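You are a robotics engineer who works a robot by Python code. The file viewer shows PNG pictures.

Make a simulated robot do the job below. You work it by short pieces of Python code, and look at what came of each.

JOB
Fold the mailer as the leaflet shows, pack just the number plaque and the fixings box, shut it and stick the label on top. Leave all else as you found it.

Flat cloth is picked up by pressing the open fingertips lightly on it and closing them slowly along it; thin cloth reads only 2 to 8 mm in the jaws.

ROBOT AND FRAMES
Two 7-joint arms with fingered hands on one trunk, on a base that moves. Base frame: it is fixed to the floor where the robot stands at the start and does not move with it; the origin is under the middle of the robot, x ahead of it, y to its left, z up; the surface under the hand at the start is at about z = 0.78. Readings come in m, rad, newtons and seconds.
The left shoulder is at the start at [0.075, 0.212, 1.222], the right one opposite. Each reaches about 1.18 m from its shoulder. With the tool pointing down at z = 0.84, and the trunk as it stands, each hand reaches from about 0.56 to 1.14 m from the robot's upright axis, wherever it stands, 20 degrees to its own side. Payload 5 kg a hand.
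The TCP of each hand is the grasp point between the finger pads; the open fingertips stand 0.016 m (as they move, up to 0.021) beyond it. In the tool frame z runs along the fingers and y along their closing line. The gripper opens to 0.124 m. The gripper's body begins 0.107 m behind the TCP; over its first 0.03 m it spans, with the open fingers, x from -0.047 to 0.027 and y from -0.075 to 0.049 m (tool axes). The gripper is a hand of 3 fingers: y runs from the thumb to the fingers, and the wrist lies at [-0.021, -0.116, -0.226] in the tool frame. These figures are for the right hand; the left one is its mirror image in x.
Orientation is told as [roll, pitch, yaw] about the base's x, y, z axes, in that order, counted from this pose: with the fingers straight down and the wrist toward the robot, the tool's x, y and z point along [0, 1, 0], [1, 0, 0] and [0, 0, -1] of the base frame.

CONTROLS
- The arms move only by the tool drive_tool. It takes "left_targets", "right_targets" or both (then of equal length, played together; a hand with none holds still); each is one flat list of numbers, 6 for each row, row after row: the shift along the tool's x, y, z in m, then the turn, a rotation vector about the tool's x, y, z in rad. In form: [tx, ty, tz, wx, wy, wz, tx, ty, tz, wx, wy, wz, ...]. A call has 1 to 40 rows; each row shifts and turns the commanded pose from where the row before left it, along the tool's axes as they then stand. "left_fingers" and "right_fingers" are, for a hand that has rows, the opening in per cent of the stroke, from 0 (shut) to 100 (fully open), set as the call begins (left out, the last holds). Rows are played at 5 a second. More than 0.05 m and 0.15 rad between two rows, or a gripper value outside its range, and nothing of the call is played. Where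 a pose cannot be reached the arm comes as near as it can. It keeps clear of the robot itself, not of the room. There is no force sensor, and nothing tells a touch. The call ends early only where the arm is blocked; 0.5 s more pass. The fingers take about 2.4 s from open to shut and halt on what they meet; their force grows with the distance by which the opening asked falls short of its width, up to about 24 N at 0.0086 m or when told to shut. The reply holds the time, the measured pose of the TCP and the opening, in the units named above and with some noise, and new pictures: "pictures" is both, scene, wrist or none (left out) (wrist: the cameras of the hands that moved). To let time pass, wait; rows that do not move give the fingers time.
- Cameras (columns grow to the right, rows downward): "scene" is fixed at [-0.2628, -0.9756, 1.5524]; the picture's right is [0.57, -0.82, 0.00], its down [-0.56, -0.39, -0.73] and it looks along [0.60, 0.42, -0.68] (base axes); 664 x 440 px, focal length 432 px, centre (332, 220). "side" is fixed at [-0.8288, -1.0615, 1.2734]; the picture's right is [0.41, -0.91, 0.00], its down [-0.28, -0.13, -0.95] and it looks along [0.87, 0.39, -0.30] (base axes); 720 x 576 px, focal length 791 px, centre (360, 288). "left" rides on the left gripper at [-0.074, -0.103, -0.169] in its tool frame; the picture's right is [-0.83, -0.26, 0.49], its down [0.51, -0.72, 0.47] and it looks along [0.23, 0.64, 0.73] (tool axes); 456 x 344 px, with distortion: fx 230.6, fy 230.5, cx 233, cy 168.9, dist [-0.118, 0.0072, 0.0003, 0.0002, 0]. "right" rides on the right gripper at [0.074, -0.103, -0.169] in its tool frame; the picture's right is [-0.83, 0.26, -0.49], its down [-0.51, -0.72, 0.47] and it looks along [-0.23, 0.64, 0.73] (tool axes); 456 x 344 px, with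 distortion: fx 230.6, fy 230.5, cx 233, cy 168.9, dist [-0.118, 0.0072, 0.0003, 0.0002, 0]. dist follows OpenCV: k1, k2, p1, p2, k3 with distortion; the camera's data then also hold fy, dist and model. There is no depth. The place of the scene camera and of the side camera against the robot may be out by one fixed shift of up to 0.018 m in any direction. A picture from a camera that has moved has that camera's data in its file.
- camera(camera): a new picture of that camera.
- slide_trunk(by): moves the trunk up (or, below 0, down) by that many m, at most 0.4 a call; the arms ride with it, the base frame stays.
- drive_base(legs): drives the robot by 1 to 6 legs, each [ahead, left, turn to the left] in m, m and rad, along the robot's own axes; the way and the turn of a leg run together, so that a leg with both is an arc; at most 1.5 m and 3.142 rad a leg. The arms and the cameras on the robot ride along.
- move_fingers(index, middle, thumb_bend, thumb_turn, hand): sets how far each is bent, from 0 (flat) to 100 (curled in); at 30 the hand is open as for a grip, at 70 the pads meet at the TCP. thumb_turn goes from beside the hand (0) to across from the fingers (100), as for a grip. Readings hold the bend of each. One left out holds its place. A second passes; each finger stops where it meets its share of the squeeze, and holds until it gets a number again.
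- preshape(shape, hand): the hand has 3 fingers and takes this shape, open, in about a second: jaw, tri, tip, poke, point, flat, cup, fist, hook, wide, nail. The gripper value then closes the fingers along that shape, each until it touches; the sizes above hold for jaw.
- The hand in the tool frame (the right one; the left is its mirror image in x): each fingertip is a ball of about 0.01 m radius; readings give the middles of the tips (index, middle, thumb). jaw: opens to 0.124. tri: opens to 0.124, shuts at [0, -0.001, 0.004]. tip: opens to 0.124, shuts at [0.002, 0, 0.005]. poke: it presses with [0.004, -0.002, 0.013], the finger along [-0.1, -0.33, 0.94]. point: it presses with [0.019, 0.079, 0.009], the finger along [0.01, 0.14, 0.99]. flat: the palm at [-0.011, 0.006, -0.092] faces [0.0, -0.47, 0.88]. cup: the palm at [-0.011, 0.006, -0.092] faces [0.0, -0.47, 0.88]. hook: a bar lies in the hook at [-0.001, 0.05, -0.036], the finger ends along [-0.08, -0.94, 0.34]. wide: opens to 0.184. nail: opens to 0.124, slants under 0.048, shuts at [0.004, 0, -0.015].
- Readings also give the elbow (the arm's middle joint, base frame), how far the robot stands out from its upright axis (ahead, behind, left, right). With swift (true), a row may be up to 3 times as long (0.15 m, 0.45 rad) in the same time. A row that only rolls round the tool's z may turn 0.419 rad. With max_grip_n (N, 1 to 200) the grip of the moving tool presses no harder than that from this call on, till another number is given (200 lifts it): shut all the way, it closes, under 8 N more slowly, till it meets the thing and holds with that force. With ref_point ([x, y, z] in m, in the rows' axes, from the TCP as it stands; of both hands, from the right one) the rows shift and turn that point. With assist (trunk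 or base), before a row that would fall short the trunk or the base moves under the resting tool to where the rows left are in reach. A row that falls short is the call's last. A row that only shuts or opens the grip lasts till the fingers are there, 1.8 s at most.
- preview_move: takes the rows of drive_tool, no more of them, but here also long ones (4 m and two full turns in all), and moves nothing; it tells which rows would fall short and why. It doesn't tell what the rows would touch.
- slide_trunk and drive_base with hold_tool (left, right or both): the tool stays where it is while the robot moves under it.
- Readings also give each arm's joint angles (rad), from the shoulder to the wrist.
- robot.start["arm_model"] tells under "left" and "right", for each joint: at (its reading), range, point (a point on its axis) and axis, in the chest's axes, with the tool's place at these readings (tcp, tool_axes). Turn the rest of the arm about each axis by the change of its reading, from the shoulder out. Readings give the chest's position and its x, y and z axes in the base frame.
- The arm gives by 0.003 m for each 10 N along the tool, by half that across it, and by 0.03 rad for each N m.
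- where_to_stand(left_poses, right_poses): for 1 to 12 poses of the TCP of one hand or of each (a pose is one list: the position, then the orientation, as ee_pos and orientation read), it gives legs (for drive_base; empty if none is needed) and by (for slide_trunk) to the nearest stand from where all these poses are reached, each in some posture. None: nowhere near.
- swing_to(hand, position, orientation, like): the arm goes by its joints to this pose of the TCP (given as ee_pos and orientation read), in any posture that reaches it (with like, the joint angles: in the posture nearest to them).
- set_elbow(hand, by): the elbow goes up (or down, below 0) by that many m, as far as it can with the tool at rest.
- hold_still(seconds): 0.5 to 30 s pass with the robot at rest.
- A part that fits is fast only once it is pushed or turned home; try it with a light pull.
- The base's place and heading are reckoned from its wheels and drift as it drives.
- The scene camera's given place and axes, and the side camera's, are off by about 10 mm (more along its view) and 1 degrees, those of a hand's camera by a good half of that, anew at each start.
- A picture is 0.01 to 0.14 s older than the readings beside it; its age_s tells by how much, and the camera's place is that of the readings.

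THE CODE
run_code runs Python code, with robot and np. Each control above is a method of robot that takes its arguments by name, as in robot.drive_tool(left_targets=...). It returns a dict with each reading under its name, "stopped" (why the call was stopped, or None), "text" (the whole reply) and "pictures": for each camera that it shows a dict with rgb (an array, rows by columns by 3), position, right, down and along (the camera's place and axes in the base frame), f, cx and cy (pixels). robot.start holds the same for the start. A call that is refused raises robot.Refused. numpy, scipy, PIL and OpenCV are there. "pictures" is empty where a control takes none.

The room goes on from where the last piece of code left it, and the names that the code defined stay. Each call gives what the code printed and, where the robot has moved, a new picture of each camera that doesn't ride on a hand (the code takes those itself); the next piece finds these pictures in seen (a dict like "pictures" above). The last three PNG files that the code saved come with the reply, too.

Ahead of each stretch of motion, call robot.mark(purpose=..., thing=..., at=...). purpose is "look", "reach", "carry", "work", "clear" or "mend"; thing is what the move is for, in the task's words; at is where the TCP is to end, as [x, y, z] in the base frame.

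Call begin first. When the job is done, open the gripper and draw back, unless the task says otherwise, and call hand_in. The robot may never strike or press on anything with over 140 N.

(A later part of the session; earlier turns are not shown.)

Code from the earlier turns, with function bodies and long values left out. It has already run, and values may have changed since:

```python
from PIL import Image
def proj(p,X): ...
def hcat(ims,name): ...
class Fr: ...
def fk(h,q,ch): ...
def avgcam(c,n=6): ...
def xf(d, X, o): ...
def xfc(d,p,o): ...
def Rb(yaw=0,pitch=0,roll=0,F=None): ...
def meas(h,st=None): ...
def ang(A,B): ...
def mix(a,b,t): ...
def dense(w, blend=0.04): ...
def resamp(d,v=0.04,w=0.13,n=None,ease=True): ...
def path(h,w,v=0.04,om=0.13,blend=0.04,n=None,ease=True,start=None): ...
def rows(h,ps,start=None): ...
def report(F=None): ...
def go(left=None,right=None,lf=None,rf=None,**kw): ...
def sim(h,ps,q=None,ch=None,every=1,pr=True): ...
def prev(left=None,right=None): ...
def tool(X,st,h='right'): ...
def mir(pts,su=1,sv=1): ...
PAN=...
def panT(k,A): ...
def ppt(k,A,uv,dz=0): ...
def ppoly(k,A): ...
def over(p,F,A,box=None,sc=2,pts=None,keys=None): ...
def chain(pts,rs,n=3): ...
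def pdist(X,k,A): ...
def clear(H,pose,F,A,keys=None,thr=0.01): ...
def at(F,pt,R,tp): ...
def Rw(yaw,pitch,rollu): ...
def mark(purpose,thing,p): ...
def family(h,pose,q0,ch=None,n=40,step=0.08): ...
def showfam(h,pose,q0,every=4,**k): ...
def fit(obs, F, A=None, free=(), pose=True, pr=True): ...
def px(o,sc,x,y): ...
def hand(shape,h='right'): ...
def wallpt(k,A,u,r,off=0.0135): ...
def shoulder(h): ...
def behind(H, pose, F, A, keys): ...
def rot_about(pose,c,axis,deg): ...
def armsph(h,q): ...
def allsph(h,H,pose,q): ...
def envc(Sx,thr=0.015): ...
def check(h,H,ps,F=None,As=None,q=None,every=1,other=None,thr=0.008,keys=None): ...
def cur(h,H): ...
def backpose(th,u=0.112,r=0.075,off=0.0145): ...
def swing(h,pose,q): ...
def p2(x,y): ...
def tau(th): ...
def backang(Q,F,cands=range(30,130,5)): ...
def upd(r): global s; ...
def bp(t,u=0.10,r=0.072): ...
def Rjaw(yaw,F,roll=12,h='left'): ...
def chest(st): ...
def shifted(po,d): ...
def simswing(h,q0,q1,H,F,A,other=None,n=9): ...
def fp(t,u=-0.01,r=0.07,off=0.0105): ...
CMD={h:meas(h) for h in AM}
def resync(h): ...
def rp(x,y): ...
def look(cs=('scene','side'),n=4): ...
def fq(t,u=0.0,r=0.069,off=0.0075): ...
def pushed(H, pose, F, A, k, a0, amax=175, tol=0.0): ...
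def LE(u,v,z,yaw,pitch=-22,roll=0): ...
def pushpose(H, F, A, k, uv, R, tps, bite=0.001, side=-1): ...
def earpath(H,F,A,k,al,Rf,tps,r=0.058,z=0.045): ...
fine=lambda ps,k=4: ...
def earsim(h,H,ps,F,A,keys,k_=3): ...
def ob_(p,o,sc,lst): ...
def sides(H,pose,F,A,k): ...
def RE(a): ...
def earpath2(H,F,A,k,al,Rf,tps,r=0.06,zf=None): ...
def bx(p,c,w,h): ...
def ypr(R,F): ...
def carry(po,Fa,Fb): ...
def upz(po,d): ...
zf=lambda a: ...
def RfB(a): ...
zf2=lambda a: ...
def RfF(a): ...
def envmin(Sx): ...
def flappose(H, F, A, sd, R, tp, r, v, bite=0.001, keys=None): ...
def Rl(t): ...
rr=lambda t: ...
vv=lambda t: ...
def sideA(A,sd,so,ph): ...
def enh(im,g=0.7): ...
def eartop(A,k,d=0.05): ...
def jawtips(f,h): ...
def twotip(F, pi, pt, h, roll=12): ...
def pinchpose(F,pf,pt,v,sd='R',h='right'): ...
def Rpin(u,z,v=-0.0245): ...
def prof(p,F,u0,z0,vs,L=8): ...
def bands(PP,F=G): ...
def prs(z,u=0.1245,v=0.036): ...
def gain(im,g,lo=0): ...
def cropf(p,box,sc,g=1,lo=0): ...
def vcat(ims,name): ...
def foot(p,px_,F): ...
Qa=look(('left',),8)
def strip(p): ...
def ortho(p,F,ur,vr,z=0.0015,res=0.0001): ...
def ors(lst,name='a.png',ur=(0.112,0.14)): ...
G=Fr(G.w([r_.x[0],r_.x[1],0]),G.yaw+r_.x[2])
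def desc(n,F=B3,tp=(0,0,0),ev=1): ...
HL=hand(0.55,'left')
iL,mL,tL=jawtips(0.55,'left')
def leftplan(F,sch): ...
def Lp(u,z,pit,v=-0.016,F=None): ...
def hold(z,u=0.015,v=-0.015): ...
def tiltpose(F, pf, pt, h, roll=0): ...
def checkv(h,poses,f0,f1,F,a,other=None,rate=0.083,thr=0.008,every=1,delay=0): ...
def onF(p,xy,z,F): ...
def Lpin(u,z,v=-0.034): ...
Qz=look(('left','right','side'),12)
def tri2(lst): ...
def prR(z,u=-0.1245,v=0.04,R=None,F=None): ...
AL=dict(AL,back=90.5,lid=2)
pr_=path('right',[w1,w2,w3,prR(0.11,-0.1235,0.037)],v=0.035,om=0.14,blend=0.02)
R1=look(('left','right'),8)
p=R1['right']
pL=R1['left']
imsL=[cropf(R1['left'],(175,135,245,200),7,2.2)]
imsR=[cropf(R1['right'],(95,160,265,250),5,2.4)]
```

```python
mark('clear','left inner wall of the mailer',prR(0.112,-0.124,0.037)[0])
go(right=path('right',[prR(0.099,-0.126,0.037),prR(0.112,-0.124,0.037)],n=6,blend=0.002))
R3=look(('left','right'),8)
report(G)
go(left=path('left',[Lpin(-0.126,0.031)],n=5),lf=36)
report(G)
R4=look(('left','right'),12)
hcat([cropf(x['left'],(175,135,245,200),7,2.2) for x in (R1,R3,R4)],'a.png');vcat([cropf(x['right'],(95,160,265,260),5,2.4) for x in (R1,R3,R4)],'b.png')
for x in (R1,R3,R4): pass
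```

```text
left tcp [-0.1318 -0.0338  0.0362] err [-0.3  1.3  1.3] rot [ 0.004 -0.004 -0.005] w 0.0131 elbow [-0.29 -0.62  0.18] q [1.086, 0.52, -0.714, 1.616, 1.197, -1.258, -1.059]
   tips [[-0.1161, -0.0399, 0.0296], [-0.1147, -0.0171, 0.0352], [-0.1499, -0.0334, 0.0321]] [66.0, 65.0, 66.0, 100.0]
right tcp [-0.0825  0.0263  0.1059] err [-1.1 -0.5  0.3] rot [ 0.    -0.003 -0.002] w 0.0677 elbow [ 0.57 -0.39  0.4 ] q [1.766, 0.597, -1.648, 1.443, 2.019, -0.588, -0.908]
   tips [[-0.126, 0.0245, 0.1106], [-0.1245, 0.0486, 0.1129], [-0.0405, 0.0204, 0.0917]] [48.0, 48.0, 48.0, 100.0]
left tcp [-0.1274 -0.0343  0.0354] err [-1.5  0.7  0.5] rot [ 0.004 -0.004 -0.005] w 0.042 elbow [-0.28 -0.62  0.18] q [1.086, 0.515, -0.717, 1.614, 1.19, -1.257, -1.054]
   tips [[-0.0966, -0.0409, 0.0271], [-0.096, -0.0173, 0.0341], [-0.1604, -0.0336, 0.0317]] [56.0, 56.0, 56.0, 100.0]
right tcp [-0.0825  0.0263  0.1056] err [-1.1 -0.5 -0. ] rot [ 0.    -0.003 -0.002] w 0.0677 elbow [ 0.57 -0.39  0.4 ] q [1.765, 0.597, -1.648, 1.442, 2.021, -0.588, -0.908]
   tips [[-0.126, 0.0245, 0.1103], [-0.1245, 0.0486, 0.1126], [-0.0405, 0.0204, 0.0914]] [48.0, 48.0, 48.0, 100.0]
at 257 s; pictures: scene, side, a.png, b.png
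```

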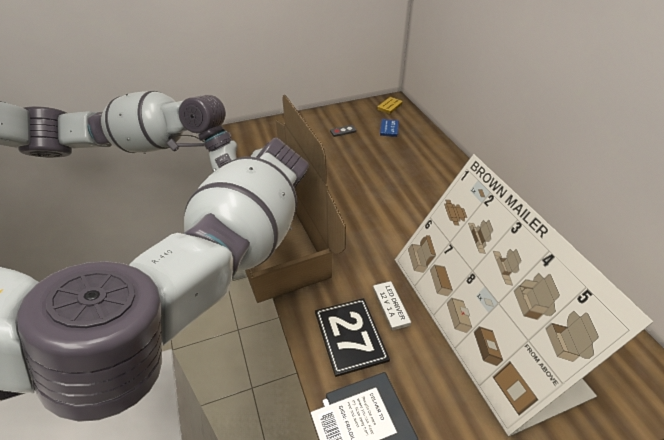

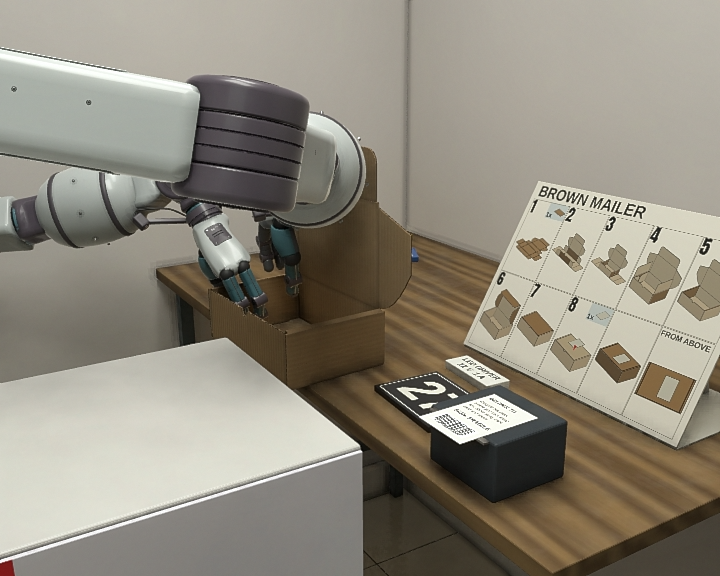

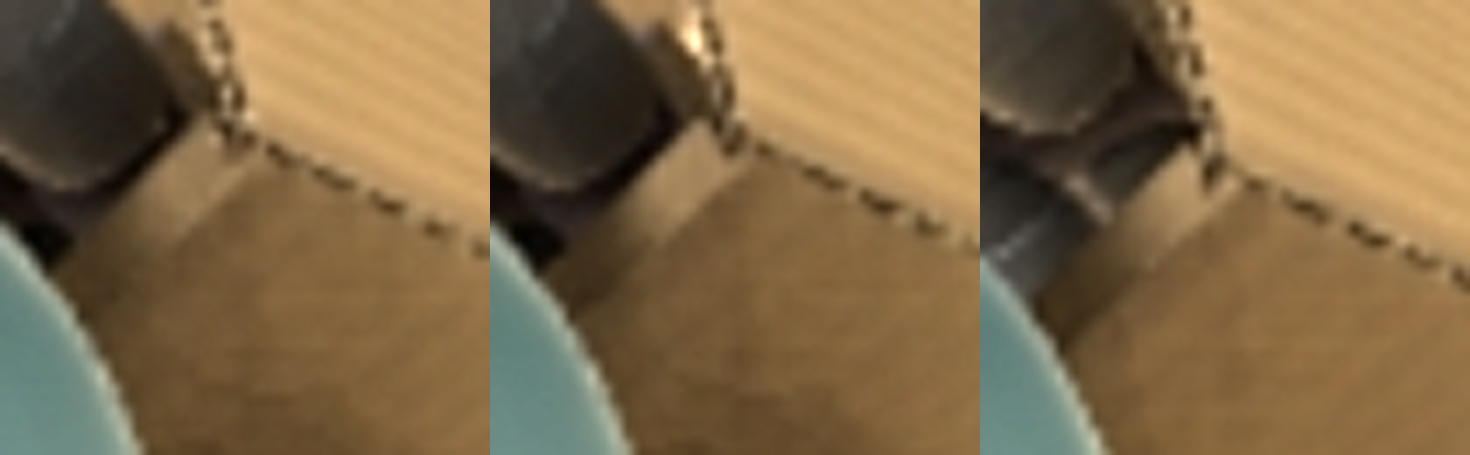

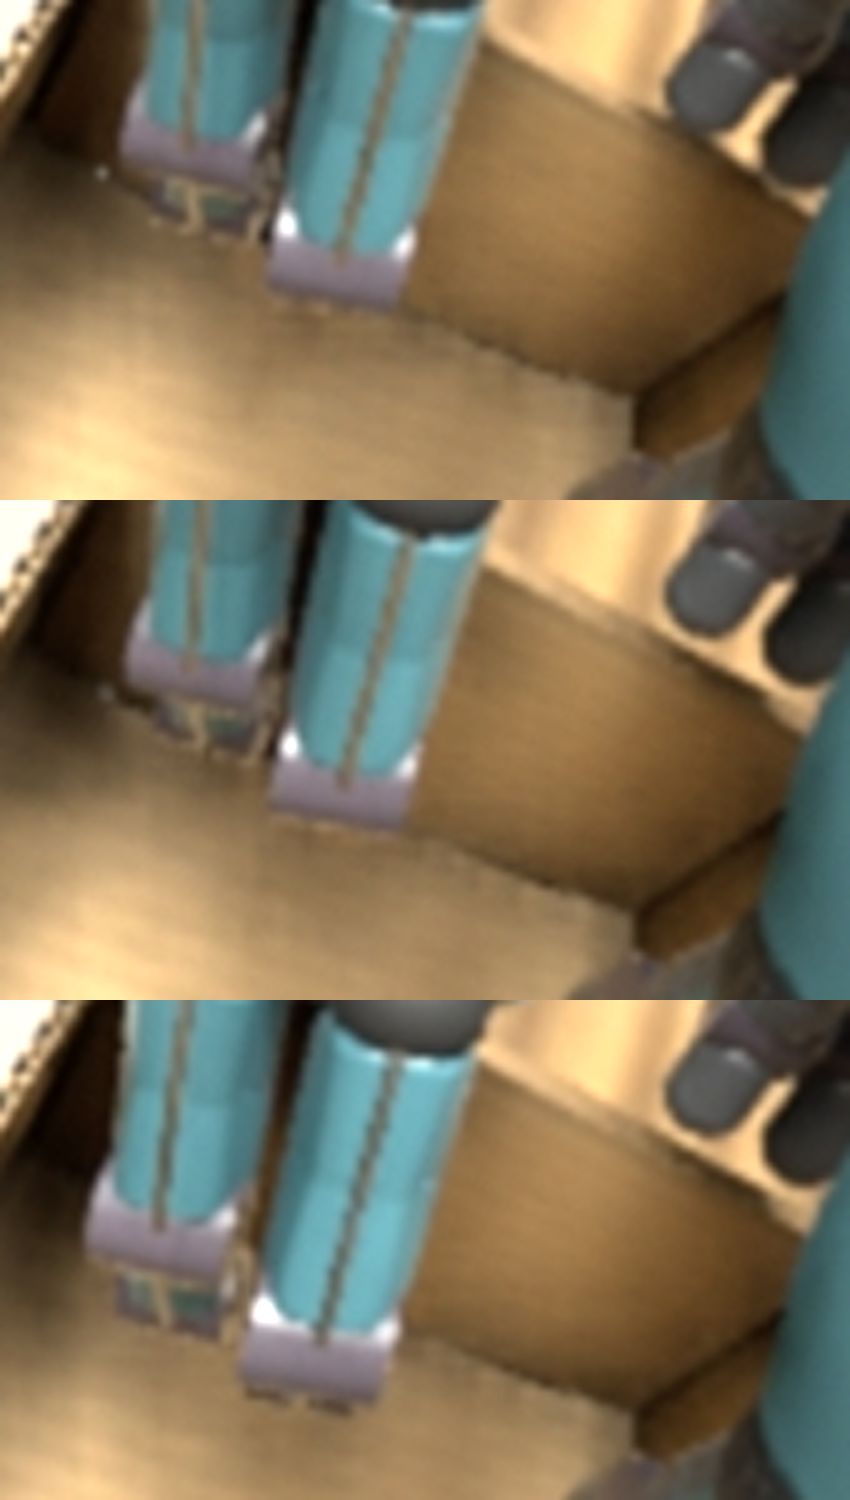

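```python
for g,sd in ((1,'R'),(-1,'L')):
    ax=(0,-g)
    PAN['so'+sd]=('base',(g*0.1345,0),ax,[(g*0.1345,-0.088),(g*0.2225,-0.088),(g*0.2225,0.088),(g*0.1345,0.088)])
    PAN['st'+sd]=('so'+sd,(g*0.2225,0),ax,[(g*0.2225,-0.084),(g*0.229,-0.084),(g*0.229,0.084),(g*0.2225,0.084)])
    PAN['si'+sd]=('st'+sd,(g*0.229,0),ax,[(g*0.229,-0.084),(g*0.314,-0.081),(g*0.314,0.081),(g*0.229,0.084)])
    for k,par in (('ef'+sd,'front'),('eb'+sd,'back')):
        e=PAN[k];PAN[k]=(par,(g*0.1315,0),ax,[(x+g*0.0015,y) for x,y in e[3]])
PAN['base']=(None,None,None,[(-0.1345,-0.088),(0.1345,-0.088),(0.1345,0.088),(-0.1345,0.088)])
AB=dict(AL,stL=90,siL=90,stR=75,siR=89,lid=1)
Rp=Rb(88,-1,-16,G)
def Rpin(u,z,v=-0.034): return at(G,(u,v,z),Rp,(0,0,0.004))
Rpr=Rb(-81,12,5,G)
def prs(z,u=0.129,v=0.036): return at(G,(u,v,z),Rpr,iL)
pr_=path('right',[shifted(CMD['right'],G.d([0.04,0,0.02])),Rpin(0.11,0.125,-0.04),Rpin(0.121,0.09),Rpin(0.122,0.033)],v=0.04,blend=0.025)
pl=path('left',[shifted(CMD['left'],G.d([0,-0.02,0.09])),at(G,(0.02,0.015,0.135),Rb(-84,8,8,G),iL),prs(0.125,0.122),prs(0.111)],v=0.04,blend=0.025)
pl=[CMD['left']]*2+pl;n=max(len(pl),len(pr_));pr_+= [pr_[-1]]*(n-len(pr_));print(n)
ql=checkv('left',pl,0.36,0.55,G,AB,every=3)
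OLs=[allsph('left',HL,po,q) for po,q in zip(pl,ql)]
_=checkv('right',pr_,0.55,0.4,G,AB,OLs,every=1)
```

```text
12
0 f0.44 0  m0.75 q [ 1.1  0.5 -0.7  1.6  1.2 -1.3 -1. ] el [-0.28 -0.62  0.18] {}
3 f0.55 0  m0.68 q [ 1.1  0.5 -0.7  1.7  1.2 -1.3 -1. ] el [-0.3  -0.62  0.19] {}
6 f0.55 0  m0.67 q [ 1.2  0.4 -0.7  1.6  1.2 -1.3 -0.9] el [-0.24 -0.56  0.2 ] {}
9 f0.55 0  m0.61 q [ 1.3  0.2 -0.7  1.4  1.2 -1.3 -0.8] el [-0.16 -0.52  0.2 ] {}
11 f0.55 0  m0.56 q [ 1.3  0.2 -0.7  1.3  1.2 -1.2 -0.8] el [-0.13 -0.51  0.2 ] {'tuck': (6, 46, 'in'), 'stR': (6, 19, 'out'), 'siR': (8, 19, 'out')}
0 f0.47 0  m0.83 q [ 1.8  0.6 -1.6  1.5  2.  -0.6 -0.9] el [ 0.59 -0.4   0.41] {'other': (34, 15, 30)}
1 f0.40 0  m0.84 q [ 1.8  0.7 -1.6  1.5  2.  -0.6 -0.9] el [ 0.61 -0.41  0.42] {'other': (37, 16, 30)}
2 f0.40 0  m0.88 q [ 1.8  0.8 -1.7  1.6  2.  -0.6 -0.9] el [ 0.64 -0.42  0.43] {'other': (34, 19, 3)}
3 f0.40 0  m0.83 q [ 1.9  0.8 -1.7  1.7  1.9 -0.6 -0.9] el [ 0.67 -0.44  0.45] {}
4 f0.40 0  m0.78 q [ 1.9  0.9 -1.8  1.7  1.8 -0.7 -0.9] el [ 0.69 -0.46  0.46] {}
5 f0.40 0  m0.73 q [ 1.9  0.9 -1.8  1.8  1.7 -0.7 -0.9] el [ 0.71 -0.47  0.47] {}
6 f0.40 0  m0.76 q [ 1.9  0.9 -1.8  1.7  1.8 -0.6 -0.9] el [ 0.71 -0.47  0.45] {'soR': (7, 27, 'out')}
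7 f0.40 0  m0.75 q [ 1.8  0.9 -1.8  1.7  1.7 -0.6 -1. ] el [ 0.7  -0.47  0.44] {'soR': (6, 26, 'out')}
8 f0.40 0  m0.75 q [ 1.8  0.9 -1.8  1.7  1.7 -0.6 -1. ] el [ 0.7  -0.47  0.43] {'soR': (7, 26, 'out')}
9 f0.40 0  m0.75 q [ 1.8  0.9 -1.8  1.7  1.7 -0.6 -1. ] el [ 0.7  -0.47  0.43] {'soR': (7, 26, 'out')}
10 f0.40 0  m0.75 q [ 1.8  0.9 -1.8  1.7  1.7 -0.6 -1. ] el [ 0.7  -0.47  0.43] {'soR': (7, 26, 'out')}
11 f0.40 0  m0.75 q [ 1.8  0.9 -1.8  1.7  1.7 -0.6 -1. ] el [ 0.7  -0.47  0.43] {'soR': (7, 26, 'out')}
at 257 s; pictures: none, as the robot has not moved
```

```python
Rpr=Rb(-80,12,7,G)
pl=path('left',[shifted(CMD['left'],G.d([0,-0.02,0.09])),at(G,(0.02,0.015,0.135),Rb(-84,8,9,G),iL),prs(0.125,0.122),prs(0.112)],v=0.04,blend=0.025)
pl=[CMD['left']]*2+pl
mark('mend','right inner wall of the mailer',pr_[-1][0])
go(left=pl,right=pr_,lf=55,rf=40)
report(G)
R5=look(('left','right'),8)
hcat([cropf(R5['left'],(150,110,400,290),4,2.4),cropf(R5['right'],(150,100,330,280),4,2)],'a.png')
```

```text
left tcp [0.084  0.0359 0.1081] err [-0.5 -0.3 -0.2] rot [-0.003  0.002 -0.002] w 0.0642 elbow [-0.13 -0.52  0.19] q [1.248, 0.164, -0.728, 1.339, 1.157, -1.185, -0.81]
   tips [[0.1282, 0.0358, 0.1106], [0.1248, 0.0597, 0.1137], [0.0418, 0.0287, 0.0951]] [48.0, 48.0, 49.0, 100.0]
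right tcp [ 0.1241 -0.0368  0.0354] err [ 2.2 -1.7 -1.4] rot [-0.002  0.003  0.   ] w 0.0499 elbow [ 0.7  -0.47  0.42] q [1.787, 0.913, -1.801, 1.693, 1.744, -0.576, -0.988]
   tips [[0.0895, -0.0425, 0.0277], [0.0901, -0.0186, 0.0341], [0.1603, -0.0364, 0.0318]] [54.0, 54.0, 54.0, 100.0]
at 259 s; pictures: scene, side, a.png
```

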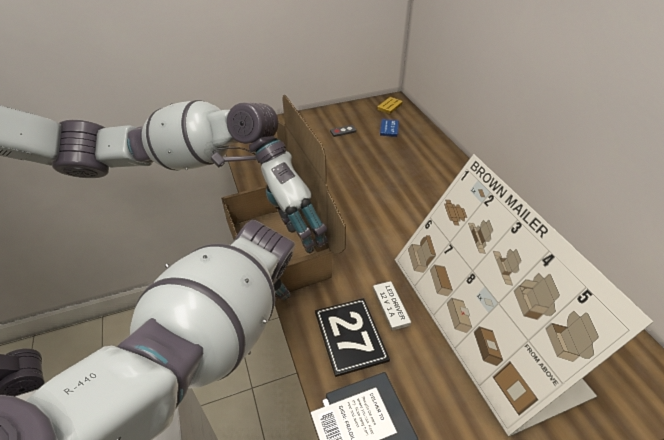

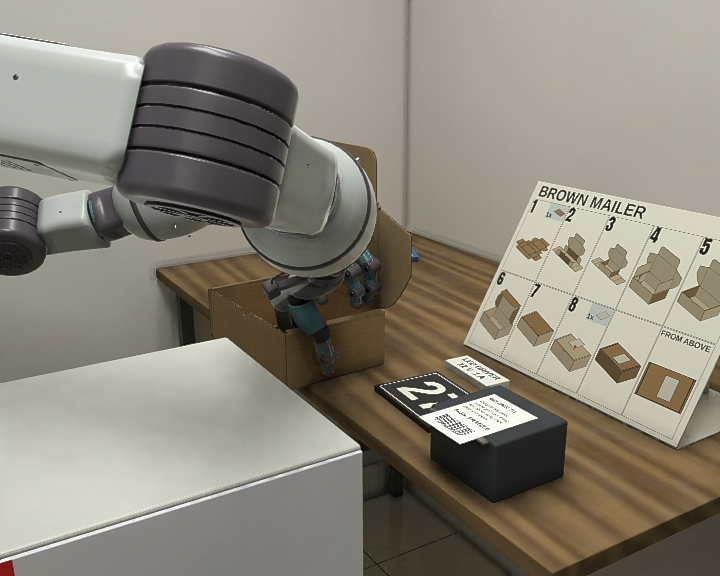

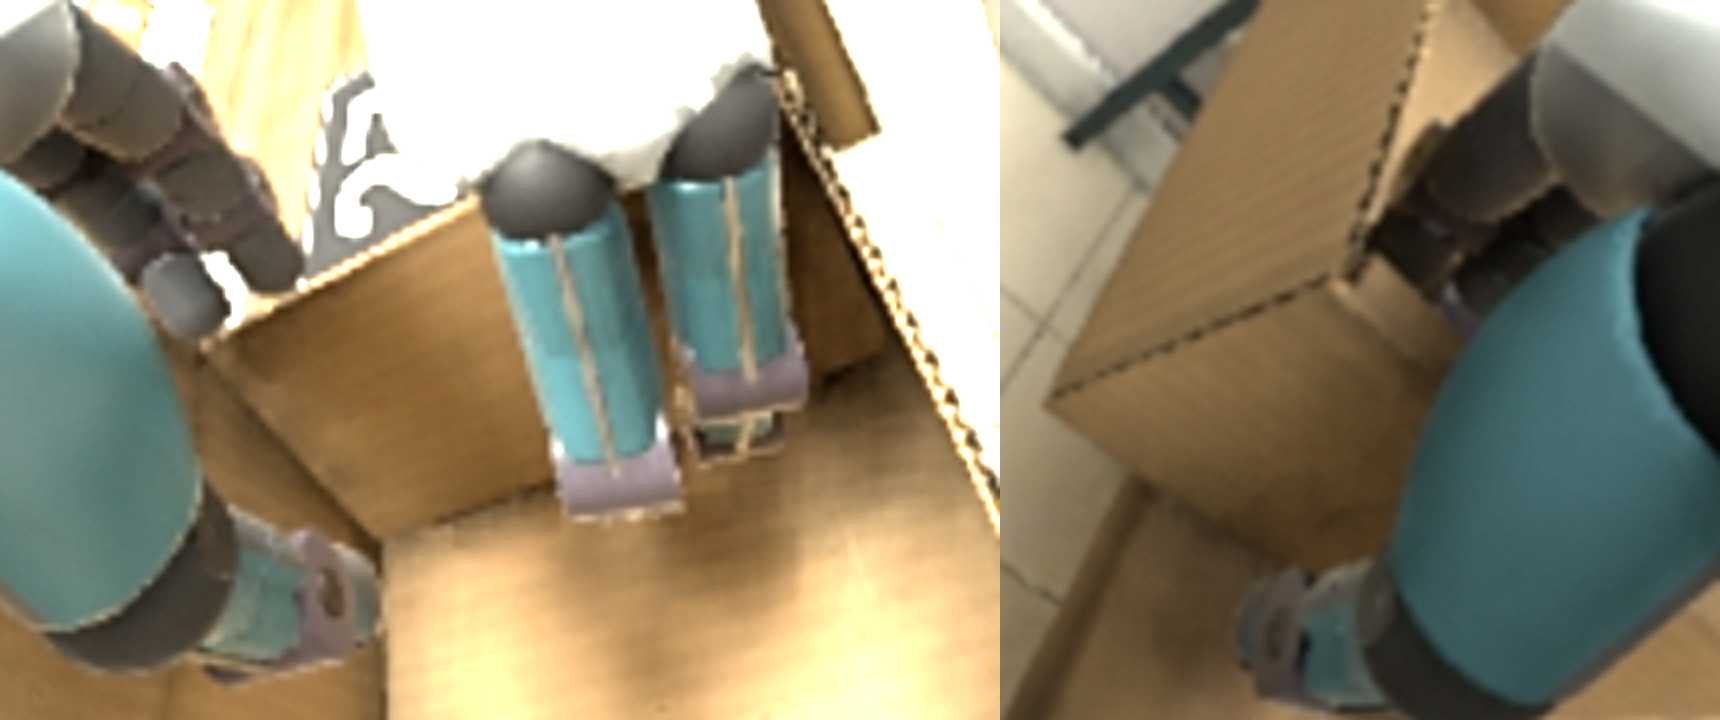

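```python
print(onF(R5['right'],(163,201),0.0,G),onF(R5['right'],(234.5,171.5),0.088,G),onF(R5['left'],px((150,110),4,400,245),0.091,G))
pr_=path('right',[Rpin(0.131,0.03)],n=6,ease=False)
mark('work','right inner wall of the mailer',pr_[-1][0])
go(right=pr_+[pr_[-1]]*3,rf=11)
report(G)
R6=look(('left','right'),12)
hcat([cropf(R6['left'],(190,150,370,245),8,2.8)],'a.png')
ors([(Qa['left'],Fr(G.w([0.0128,-0.0015,0]),G.yaw-0.0059)),(R6['left'],G)],'b.png')
```

```text
[ 0.13  -0.089  0.   ] [ 0.1315 -0.0889  0.088 ] [0.135 0.01  0.091]
left tcp [0.0839 0.0357 0.1082] err [-0.7 -0.5 -0.1] rot [ 0.    -0.003 -0.004] w 0.0642 elbow [-0.14 -0.52  0.19] q [1.248, 0.164, -0.728, 1.34, 1.157, -1.185, -0.81]
   tips [[0.1281, 0.0355, 0.1109], [0.1247, 0.0594, 0.1141], [0.0417, 0.0287, 0.095]] [48.0, 48.0, 49.0, 100.0]
right tcp [ 0.1302 -0.0349  0.0342] err [-0.7  0.2  0.4] rot [-0.001  0.001  0.   ] w 0.0144 elbow [ 0.7  -0.47  0.42] q [1.78, 0.922, -1.792, 1.686, 1.758, -0.579, -1.011]
   tips [[0.1165, -0.0413, 0.0286], [0.1159, -0.0192, 0.0342], [0.1432, -0.0344, 0.0331]] [69.0, 67.0, 66.0, 100.0]
at 262 s; pictures: scene, side, a.png, b.png
```

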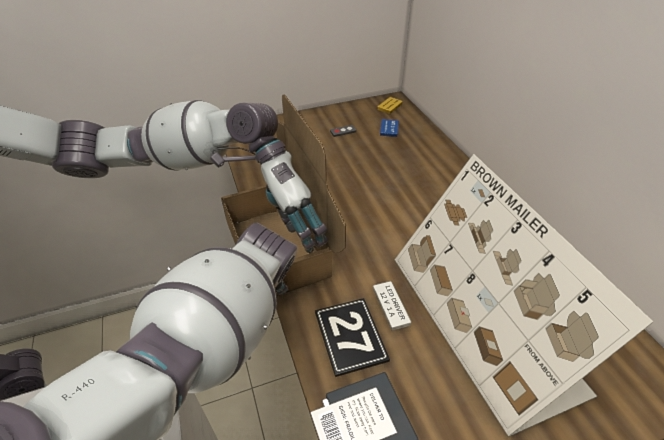

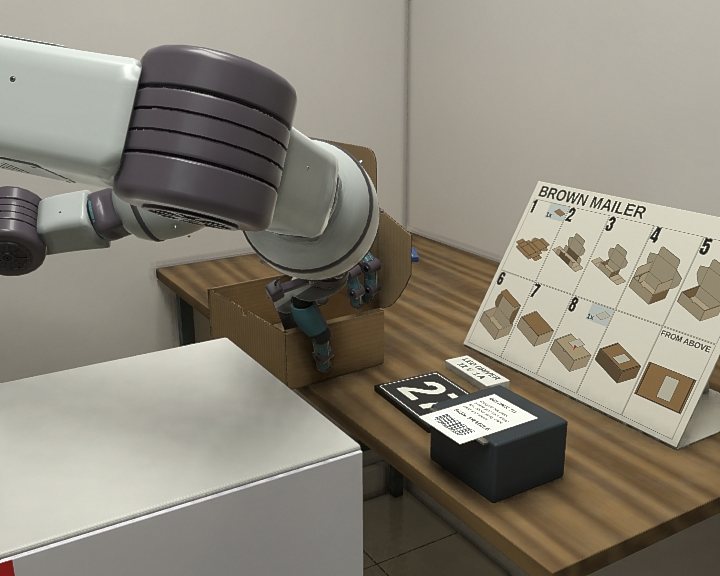

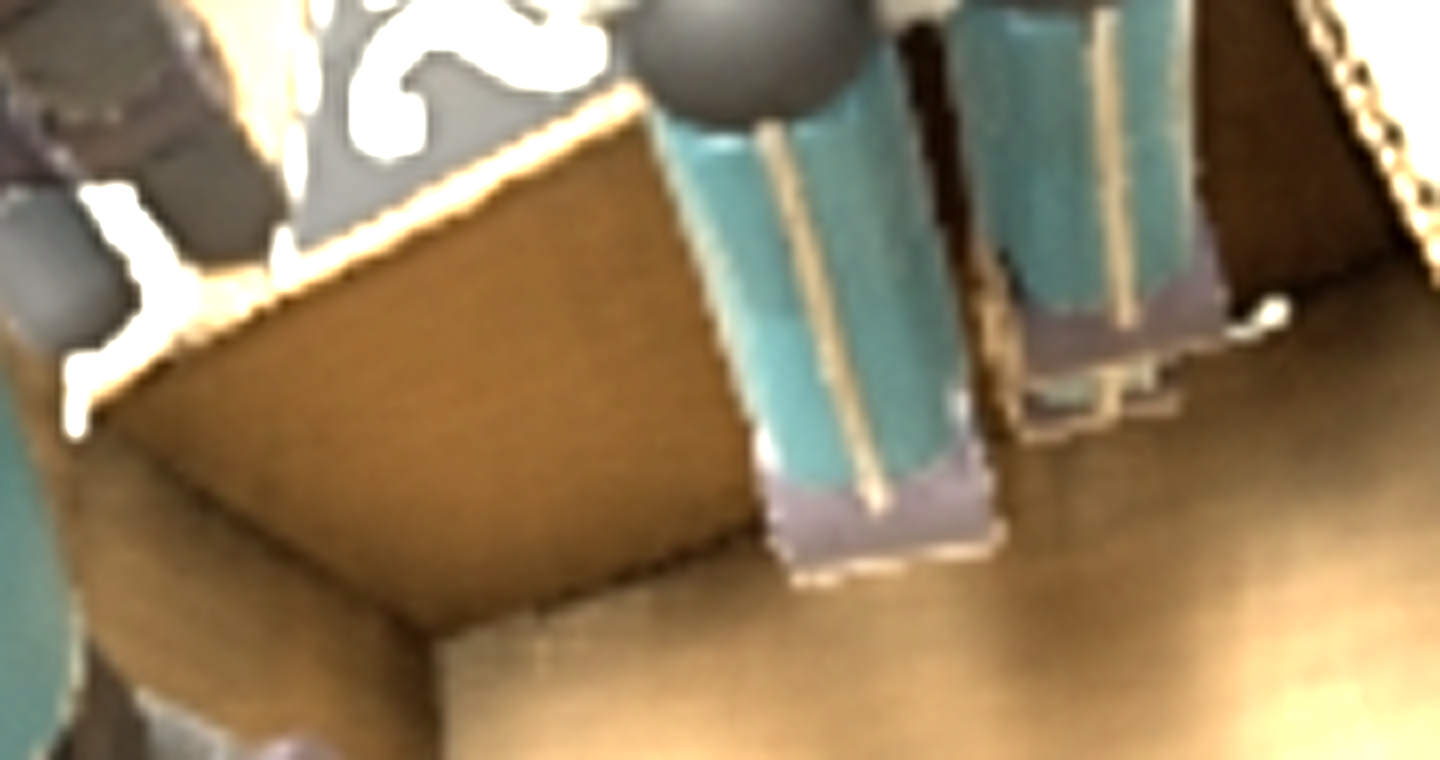

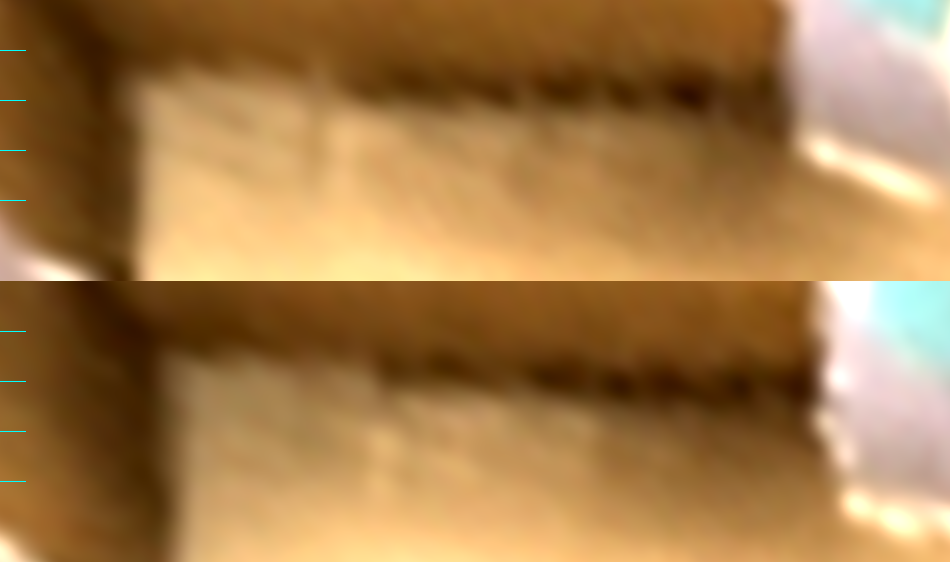

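```python
mark('work','right inner wall of the mailer',prs(0.103,0.127)[0])
go(right=[CMD['right']]*5,left=path('left',[prs(0.103,0.127)],n=5))
report(G)
R7=look(('left','right','side'),12);strip(R7['side'])
hcat([cropf(R7['left'],(190,150,370,245),8,2.8)],'a.png')
ors([(R6['left'],G),(R7['left'],G)],'b.png')
```

```text
left tcp [0.0807 0.0358 0.1002] err [-1.8 -0.4  0.9] rot [ 0.    -0.003 -0.004] w 0.0646 elbow [-0.14 -0.52  0.19] q [1.239, 0.168, -0.728, 1.335, 1.159, -1.176, -0.824]
   tips [[0.1249, 0.0355, 0.1029], [0.1216, 0.0594, 0.1061], [0.0386, 0.0287, 0.087]] [48.0, 48.0, 49.0, 100.0]
right tcp [ 0.1302 -0.035   0.0343] err [-0.7  0.1  0.5] rot [-0.001  0.002  0.002] w 0.0107 elbow [ 0.7  -0.47  0.42] q [1.78, 0.922, -1.792, 1.686, 1.758, -0.581, -1.011]
   tips [[0.1176, -0.0414, 0.0275], [0.1152, -0.0182, 0.0335], [0.1465, -0.0352, 0.0318]] [67.0, 67.0, 66.0, 100.0]
top 316.48 bottom 320.52 width 4.05
at 263 s; pictures: scene, side, a.png, b.png
```

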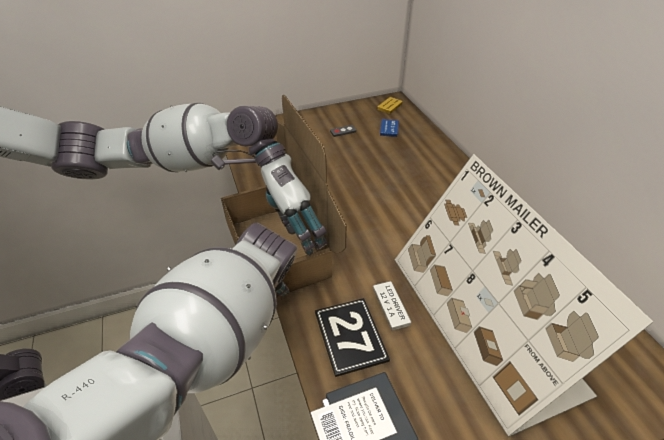

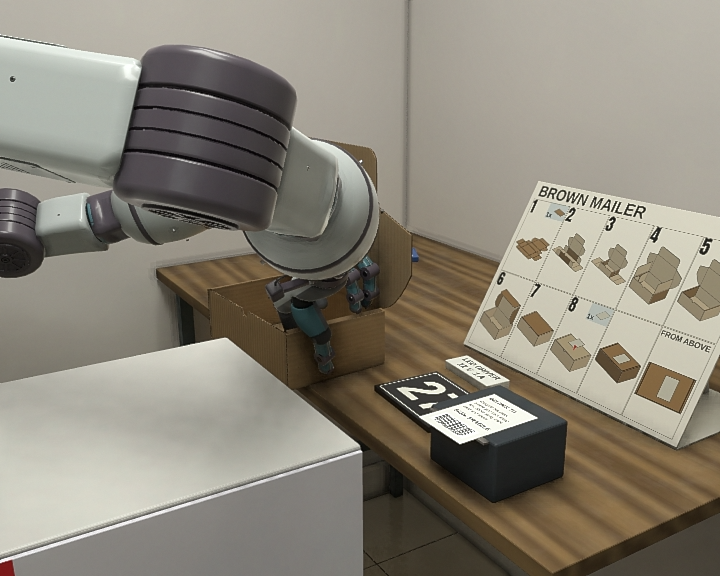

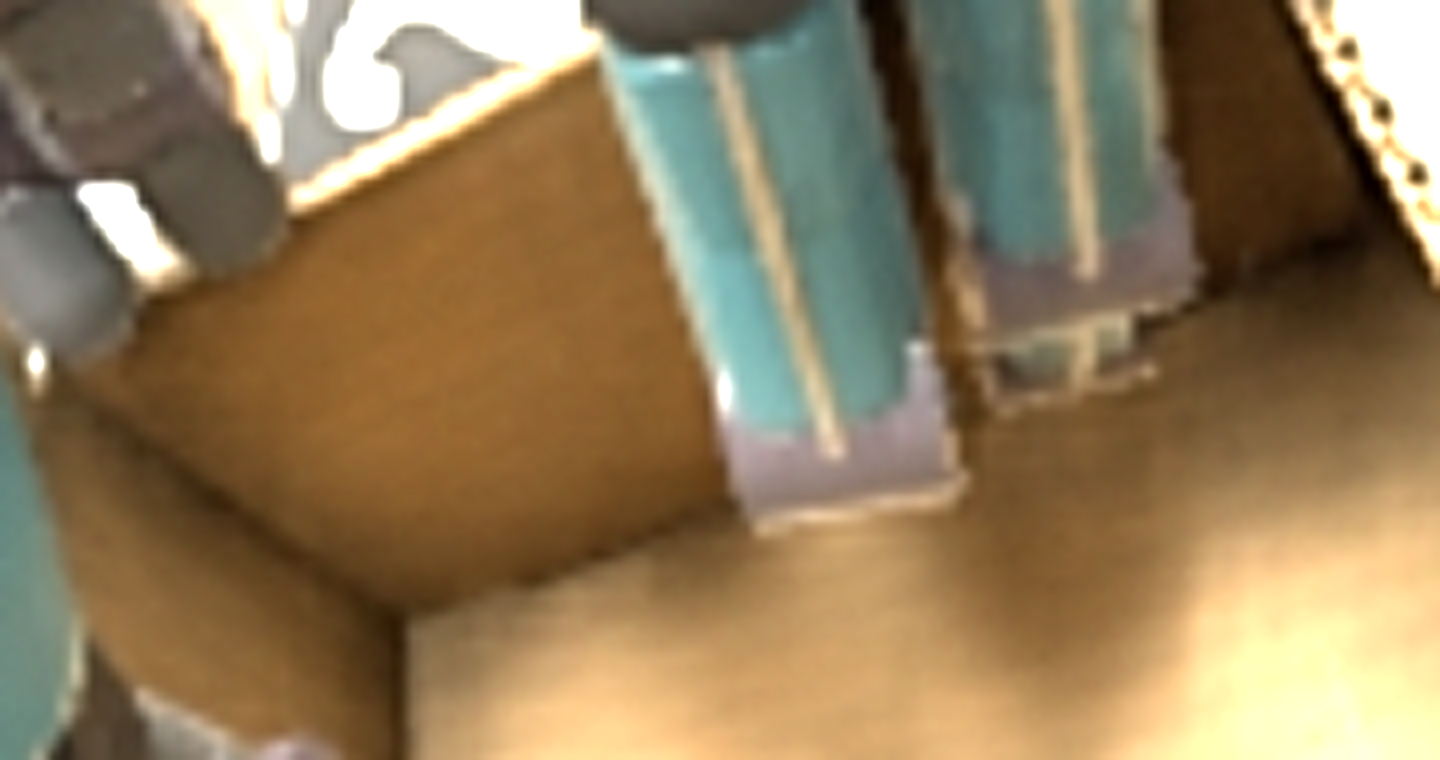

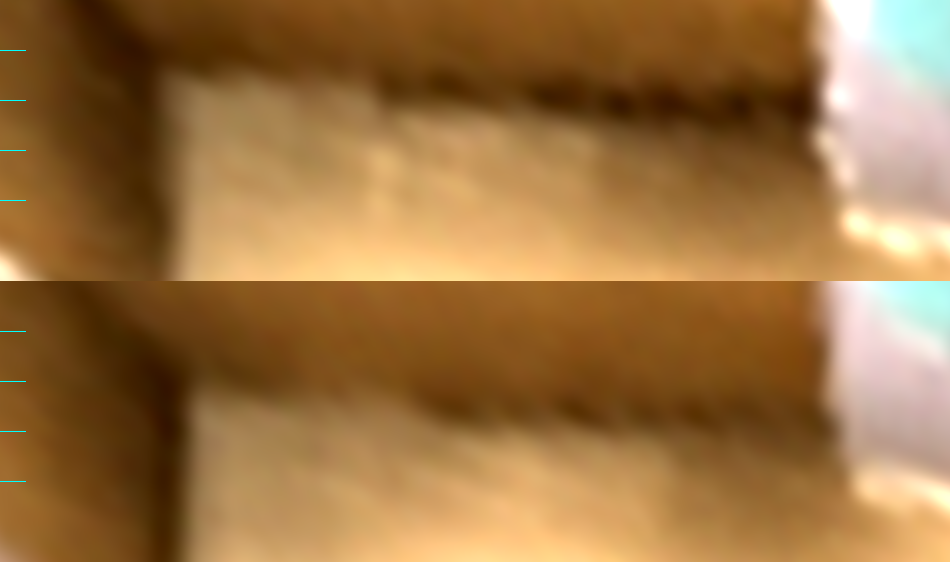

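```python
go(left=path('left',[prs(0.097,0.128)],n=3))
report(G);R8=look(('left','side'),12);strip(R8['side'])
go(right=[CMD['right']]*4,rf=5)
report(G);R9=look(('left','side'),12);strip(R9['side'])
vcat([cropf(x['left'],(190,150,370,245),6,2.8) for x in (R8,R9)],'a.png')
ors([(R7['left'],G),(R8['left'],G),(R9['left'],G)],'b.png')
```

```text
left tcp [0.0817 0.0344 0.0979] err [-1.9 -1.9  4.6] rot [ 0.    -0.014 -0.004] w 0.0657 elbow [-0.14 -0.52  0.19] q [1.232, 0.166, -0.723, 1.33, 1.166, -1.168, -0.834]
   tips [[0.1273, 0.0353, 0.1019], [0.1224, 0.058, 0.1043], [0.0396, 0.0273, 0.0842]] [47.0, 48.0, 49.0, 100.0]
right tcp [ 0.13   -0.0355  0.0344] err [-0.9 -0.4  0.6] rot [-0.001  0.002  0.002] w 0.0157 elbow [ 0.7  -0.47  0.42] q [1.778, 0.92, -1.792, 1.686, 1.758, -0.579, -1.012]
   tips [[0.1129, -0.042, 0.0268], [0.1128, -0.0195, 0.0336], [0.1479, -0.0355, 0.0322]] [66.0, 66.0, 65.0, 100.0]
top 316.51 bottom 320.56 width 4.05
left tcp [0.0819 0.035  0.0979] err [-1.6 -1.3  4.6] rot [-0.001 -0.014 -0.003] w 0.0683 elbow [-0.14 -0.52  0.19] q [1.232, 0.166, -0.723, 1.332, 1.166, -1.166, -0.833]
   tips [[0.1271, 0.0339, 0.1012], [0.1226, 0.0586, 0.1042], [0.0397, 0.0285, 0.0833]] [48.0, 48.0, 48.0, 100.0]
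right tcp [ 0.1297 -0.0368  0.0347] err [-1.2 -1.7  0.9] rot [-0.001  0.002  0.002] w 0.0095 elbow [ 0.7  -0.47  0.42] q [1.778, 0.922, -1.791, 1.686, 1.759, -0.581, -1.014]
   tips [[0.1179, -0.0433, 0.0282], [0.1168, -0.021, 0.0358], [0.1439, -0.0353, 0.0325]] [70.0, 68.0, 67.0, 100.0]
top 316.57 bottom 320.53 width 3.95
at 267 s; pictures: scene, side, a.png, b.png
```

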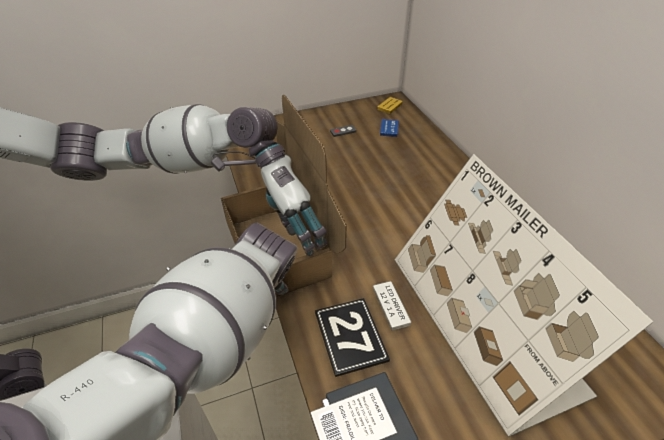

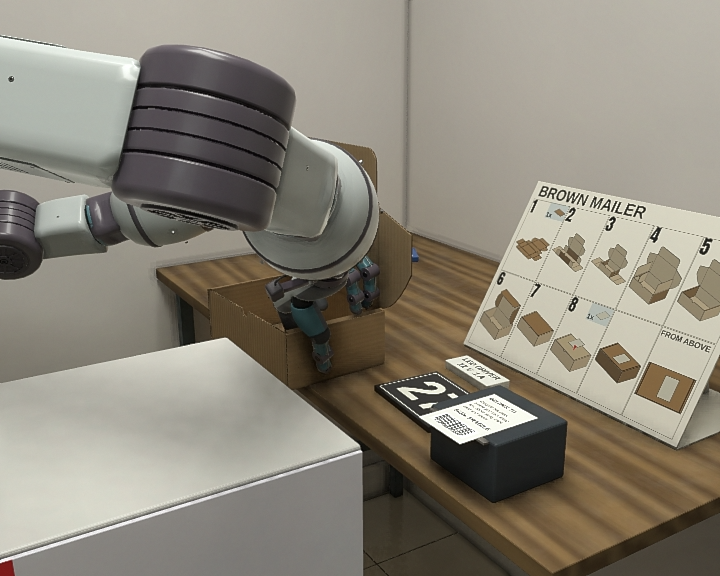

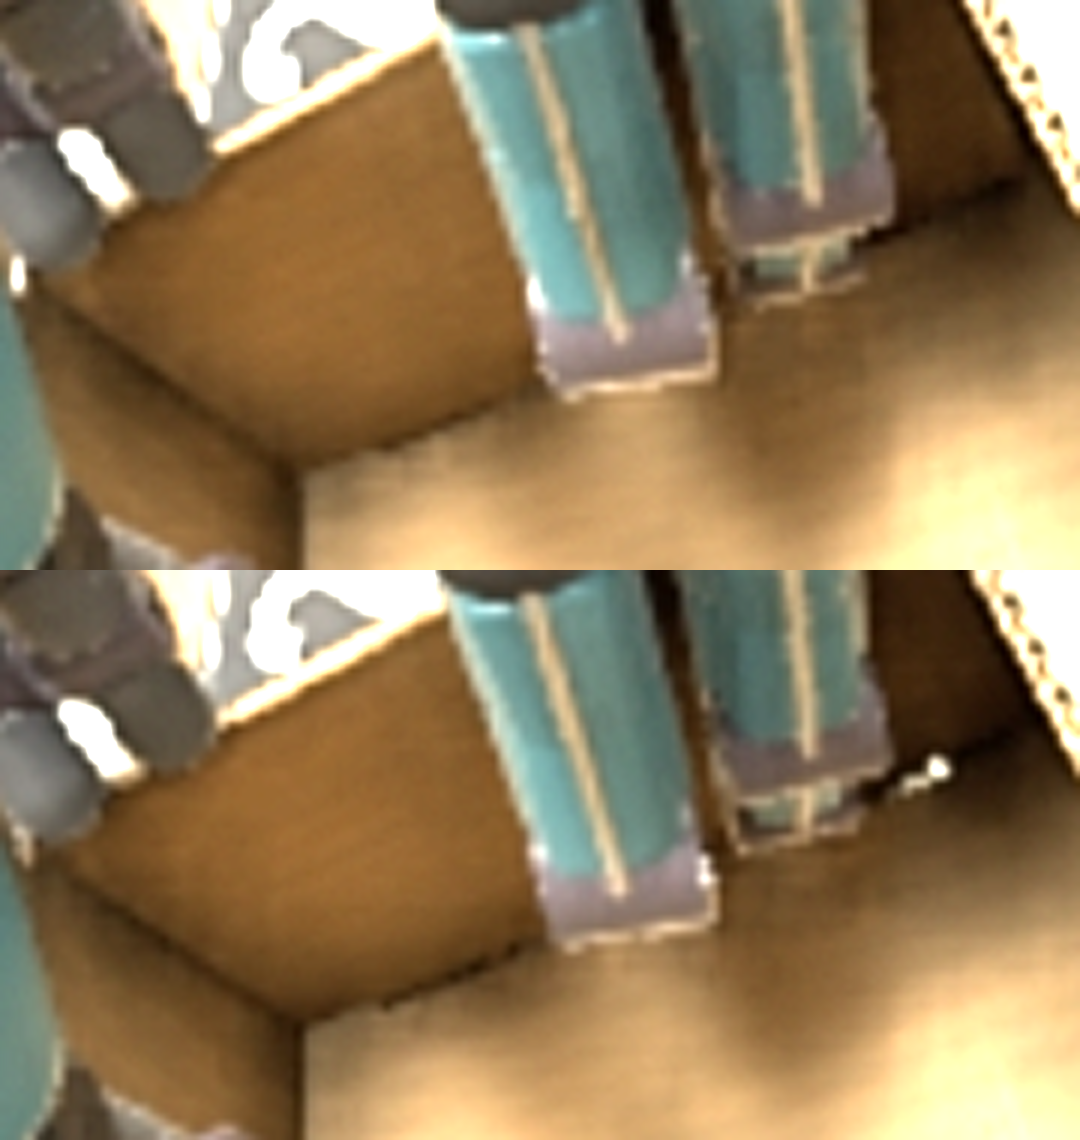

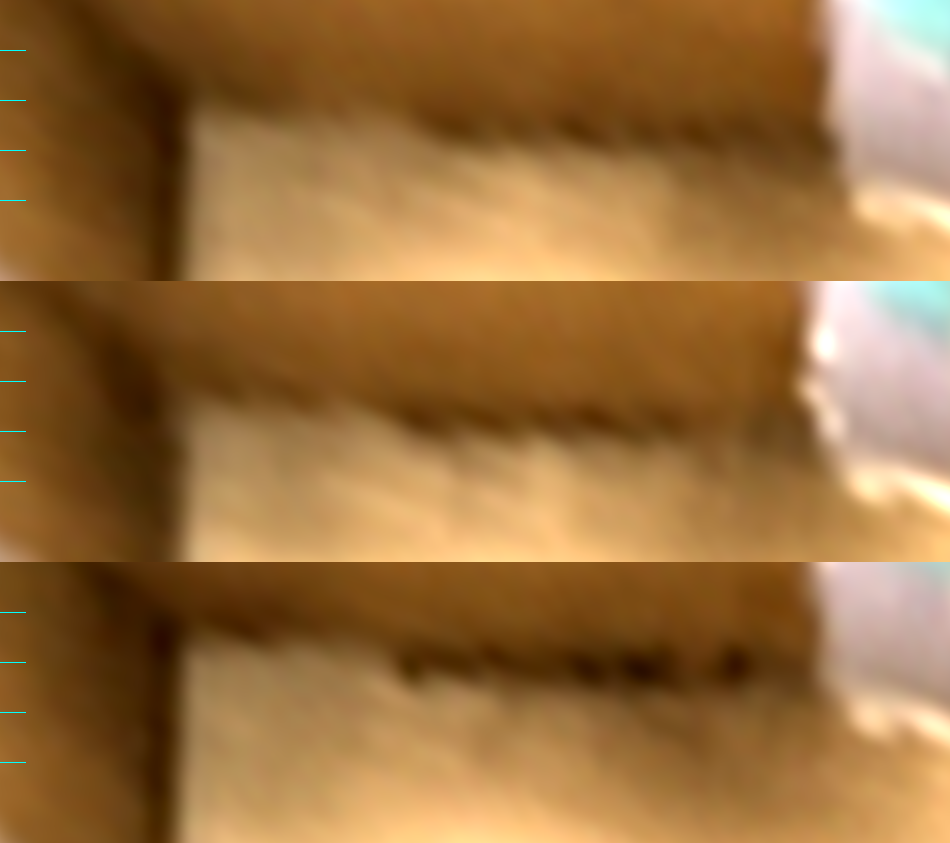

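```python
R9r=look(('right',),16)['right']
def endcrop(p,g,F=G,w=26,sc=12,mir=False,gn=2.4):
    c=proj(p,F.w([[g*0.13,-0.078,0.09]]))[0].round().astype(int);print(F.l(p['position']).round(3))
    im=cropf(p,(c[0]-w,c[1]-w,c[0]+w,c[1]+w),sc,gn)
    return im.transpose(Image.FLIP_LEFT_RIGHT) if mir else im
hcat([endcrop(R3['left'],-1,mir=True,gn=2.0),endcrop(Qz['left'],-1,mir=True,gn=2.0),endcrop(R9r,1)],'a.png')
Rs=look(('scene','side'),16)
hcat([cropf(Rs['side'],(200,270,400,345),8,1.8)],'b.png')
hcat([cropf(Rs['scene'],(212,175,345,275),10,1.5)],'c.png')
```

```text
[-0.235 -0.153  0.176]
[-0.235 -0.153  0.178]
[ 0.225 -0.152  0.178]
at 267 s; pictures: a.png, b.png, c.png
```

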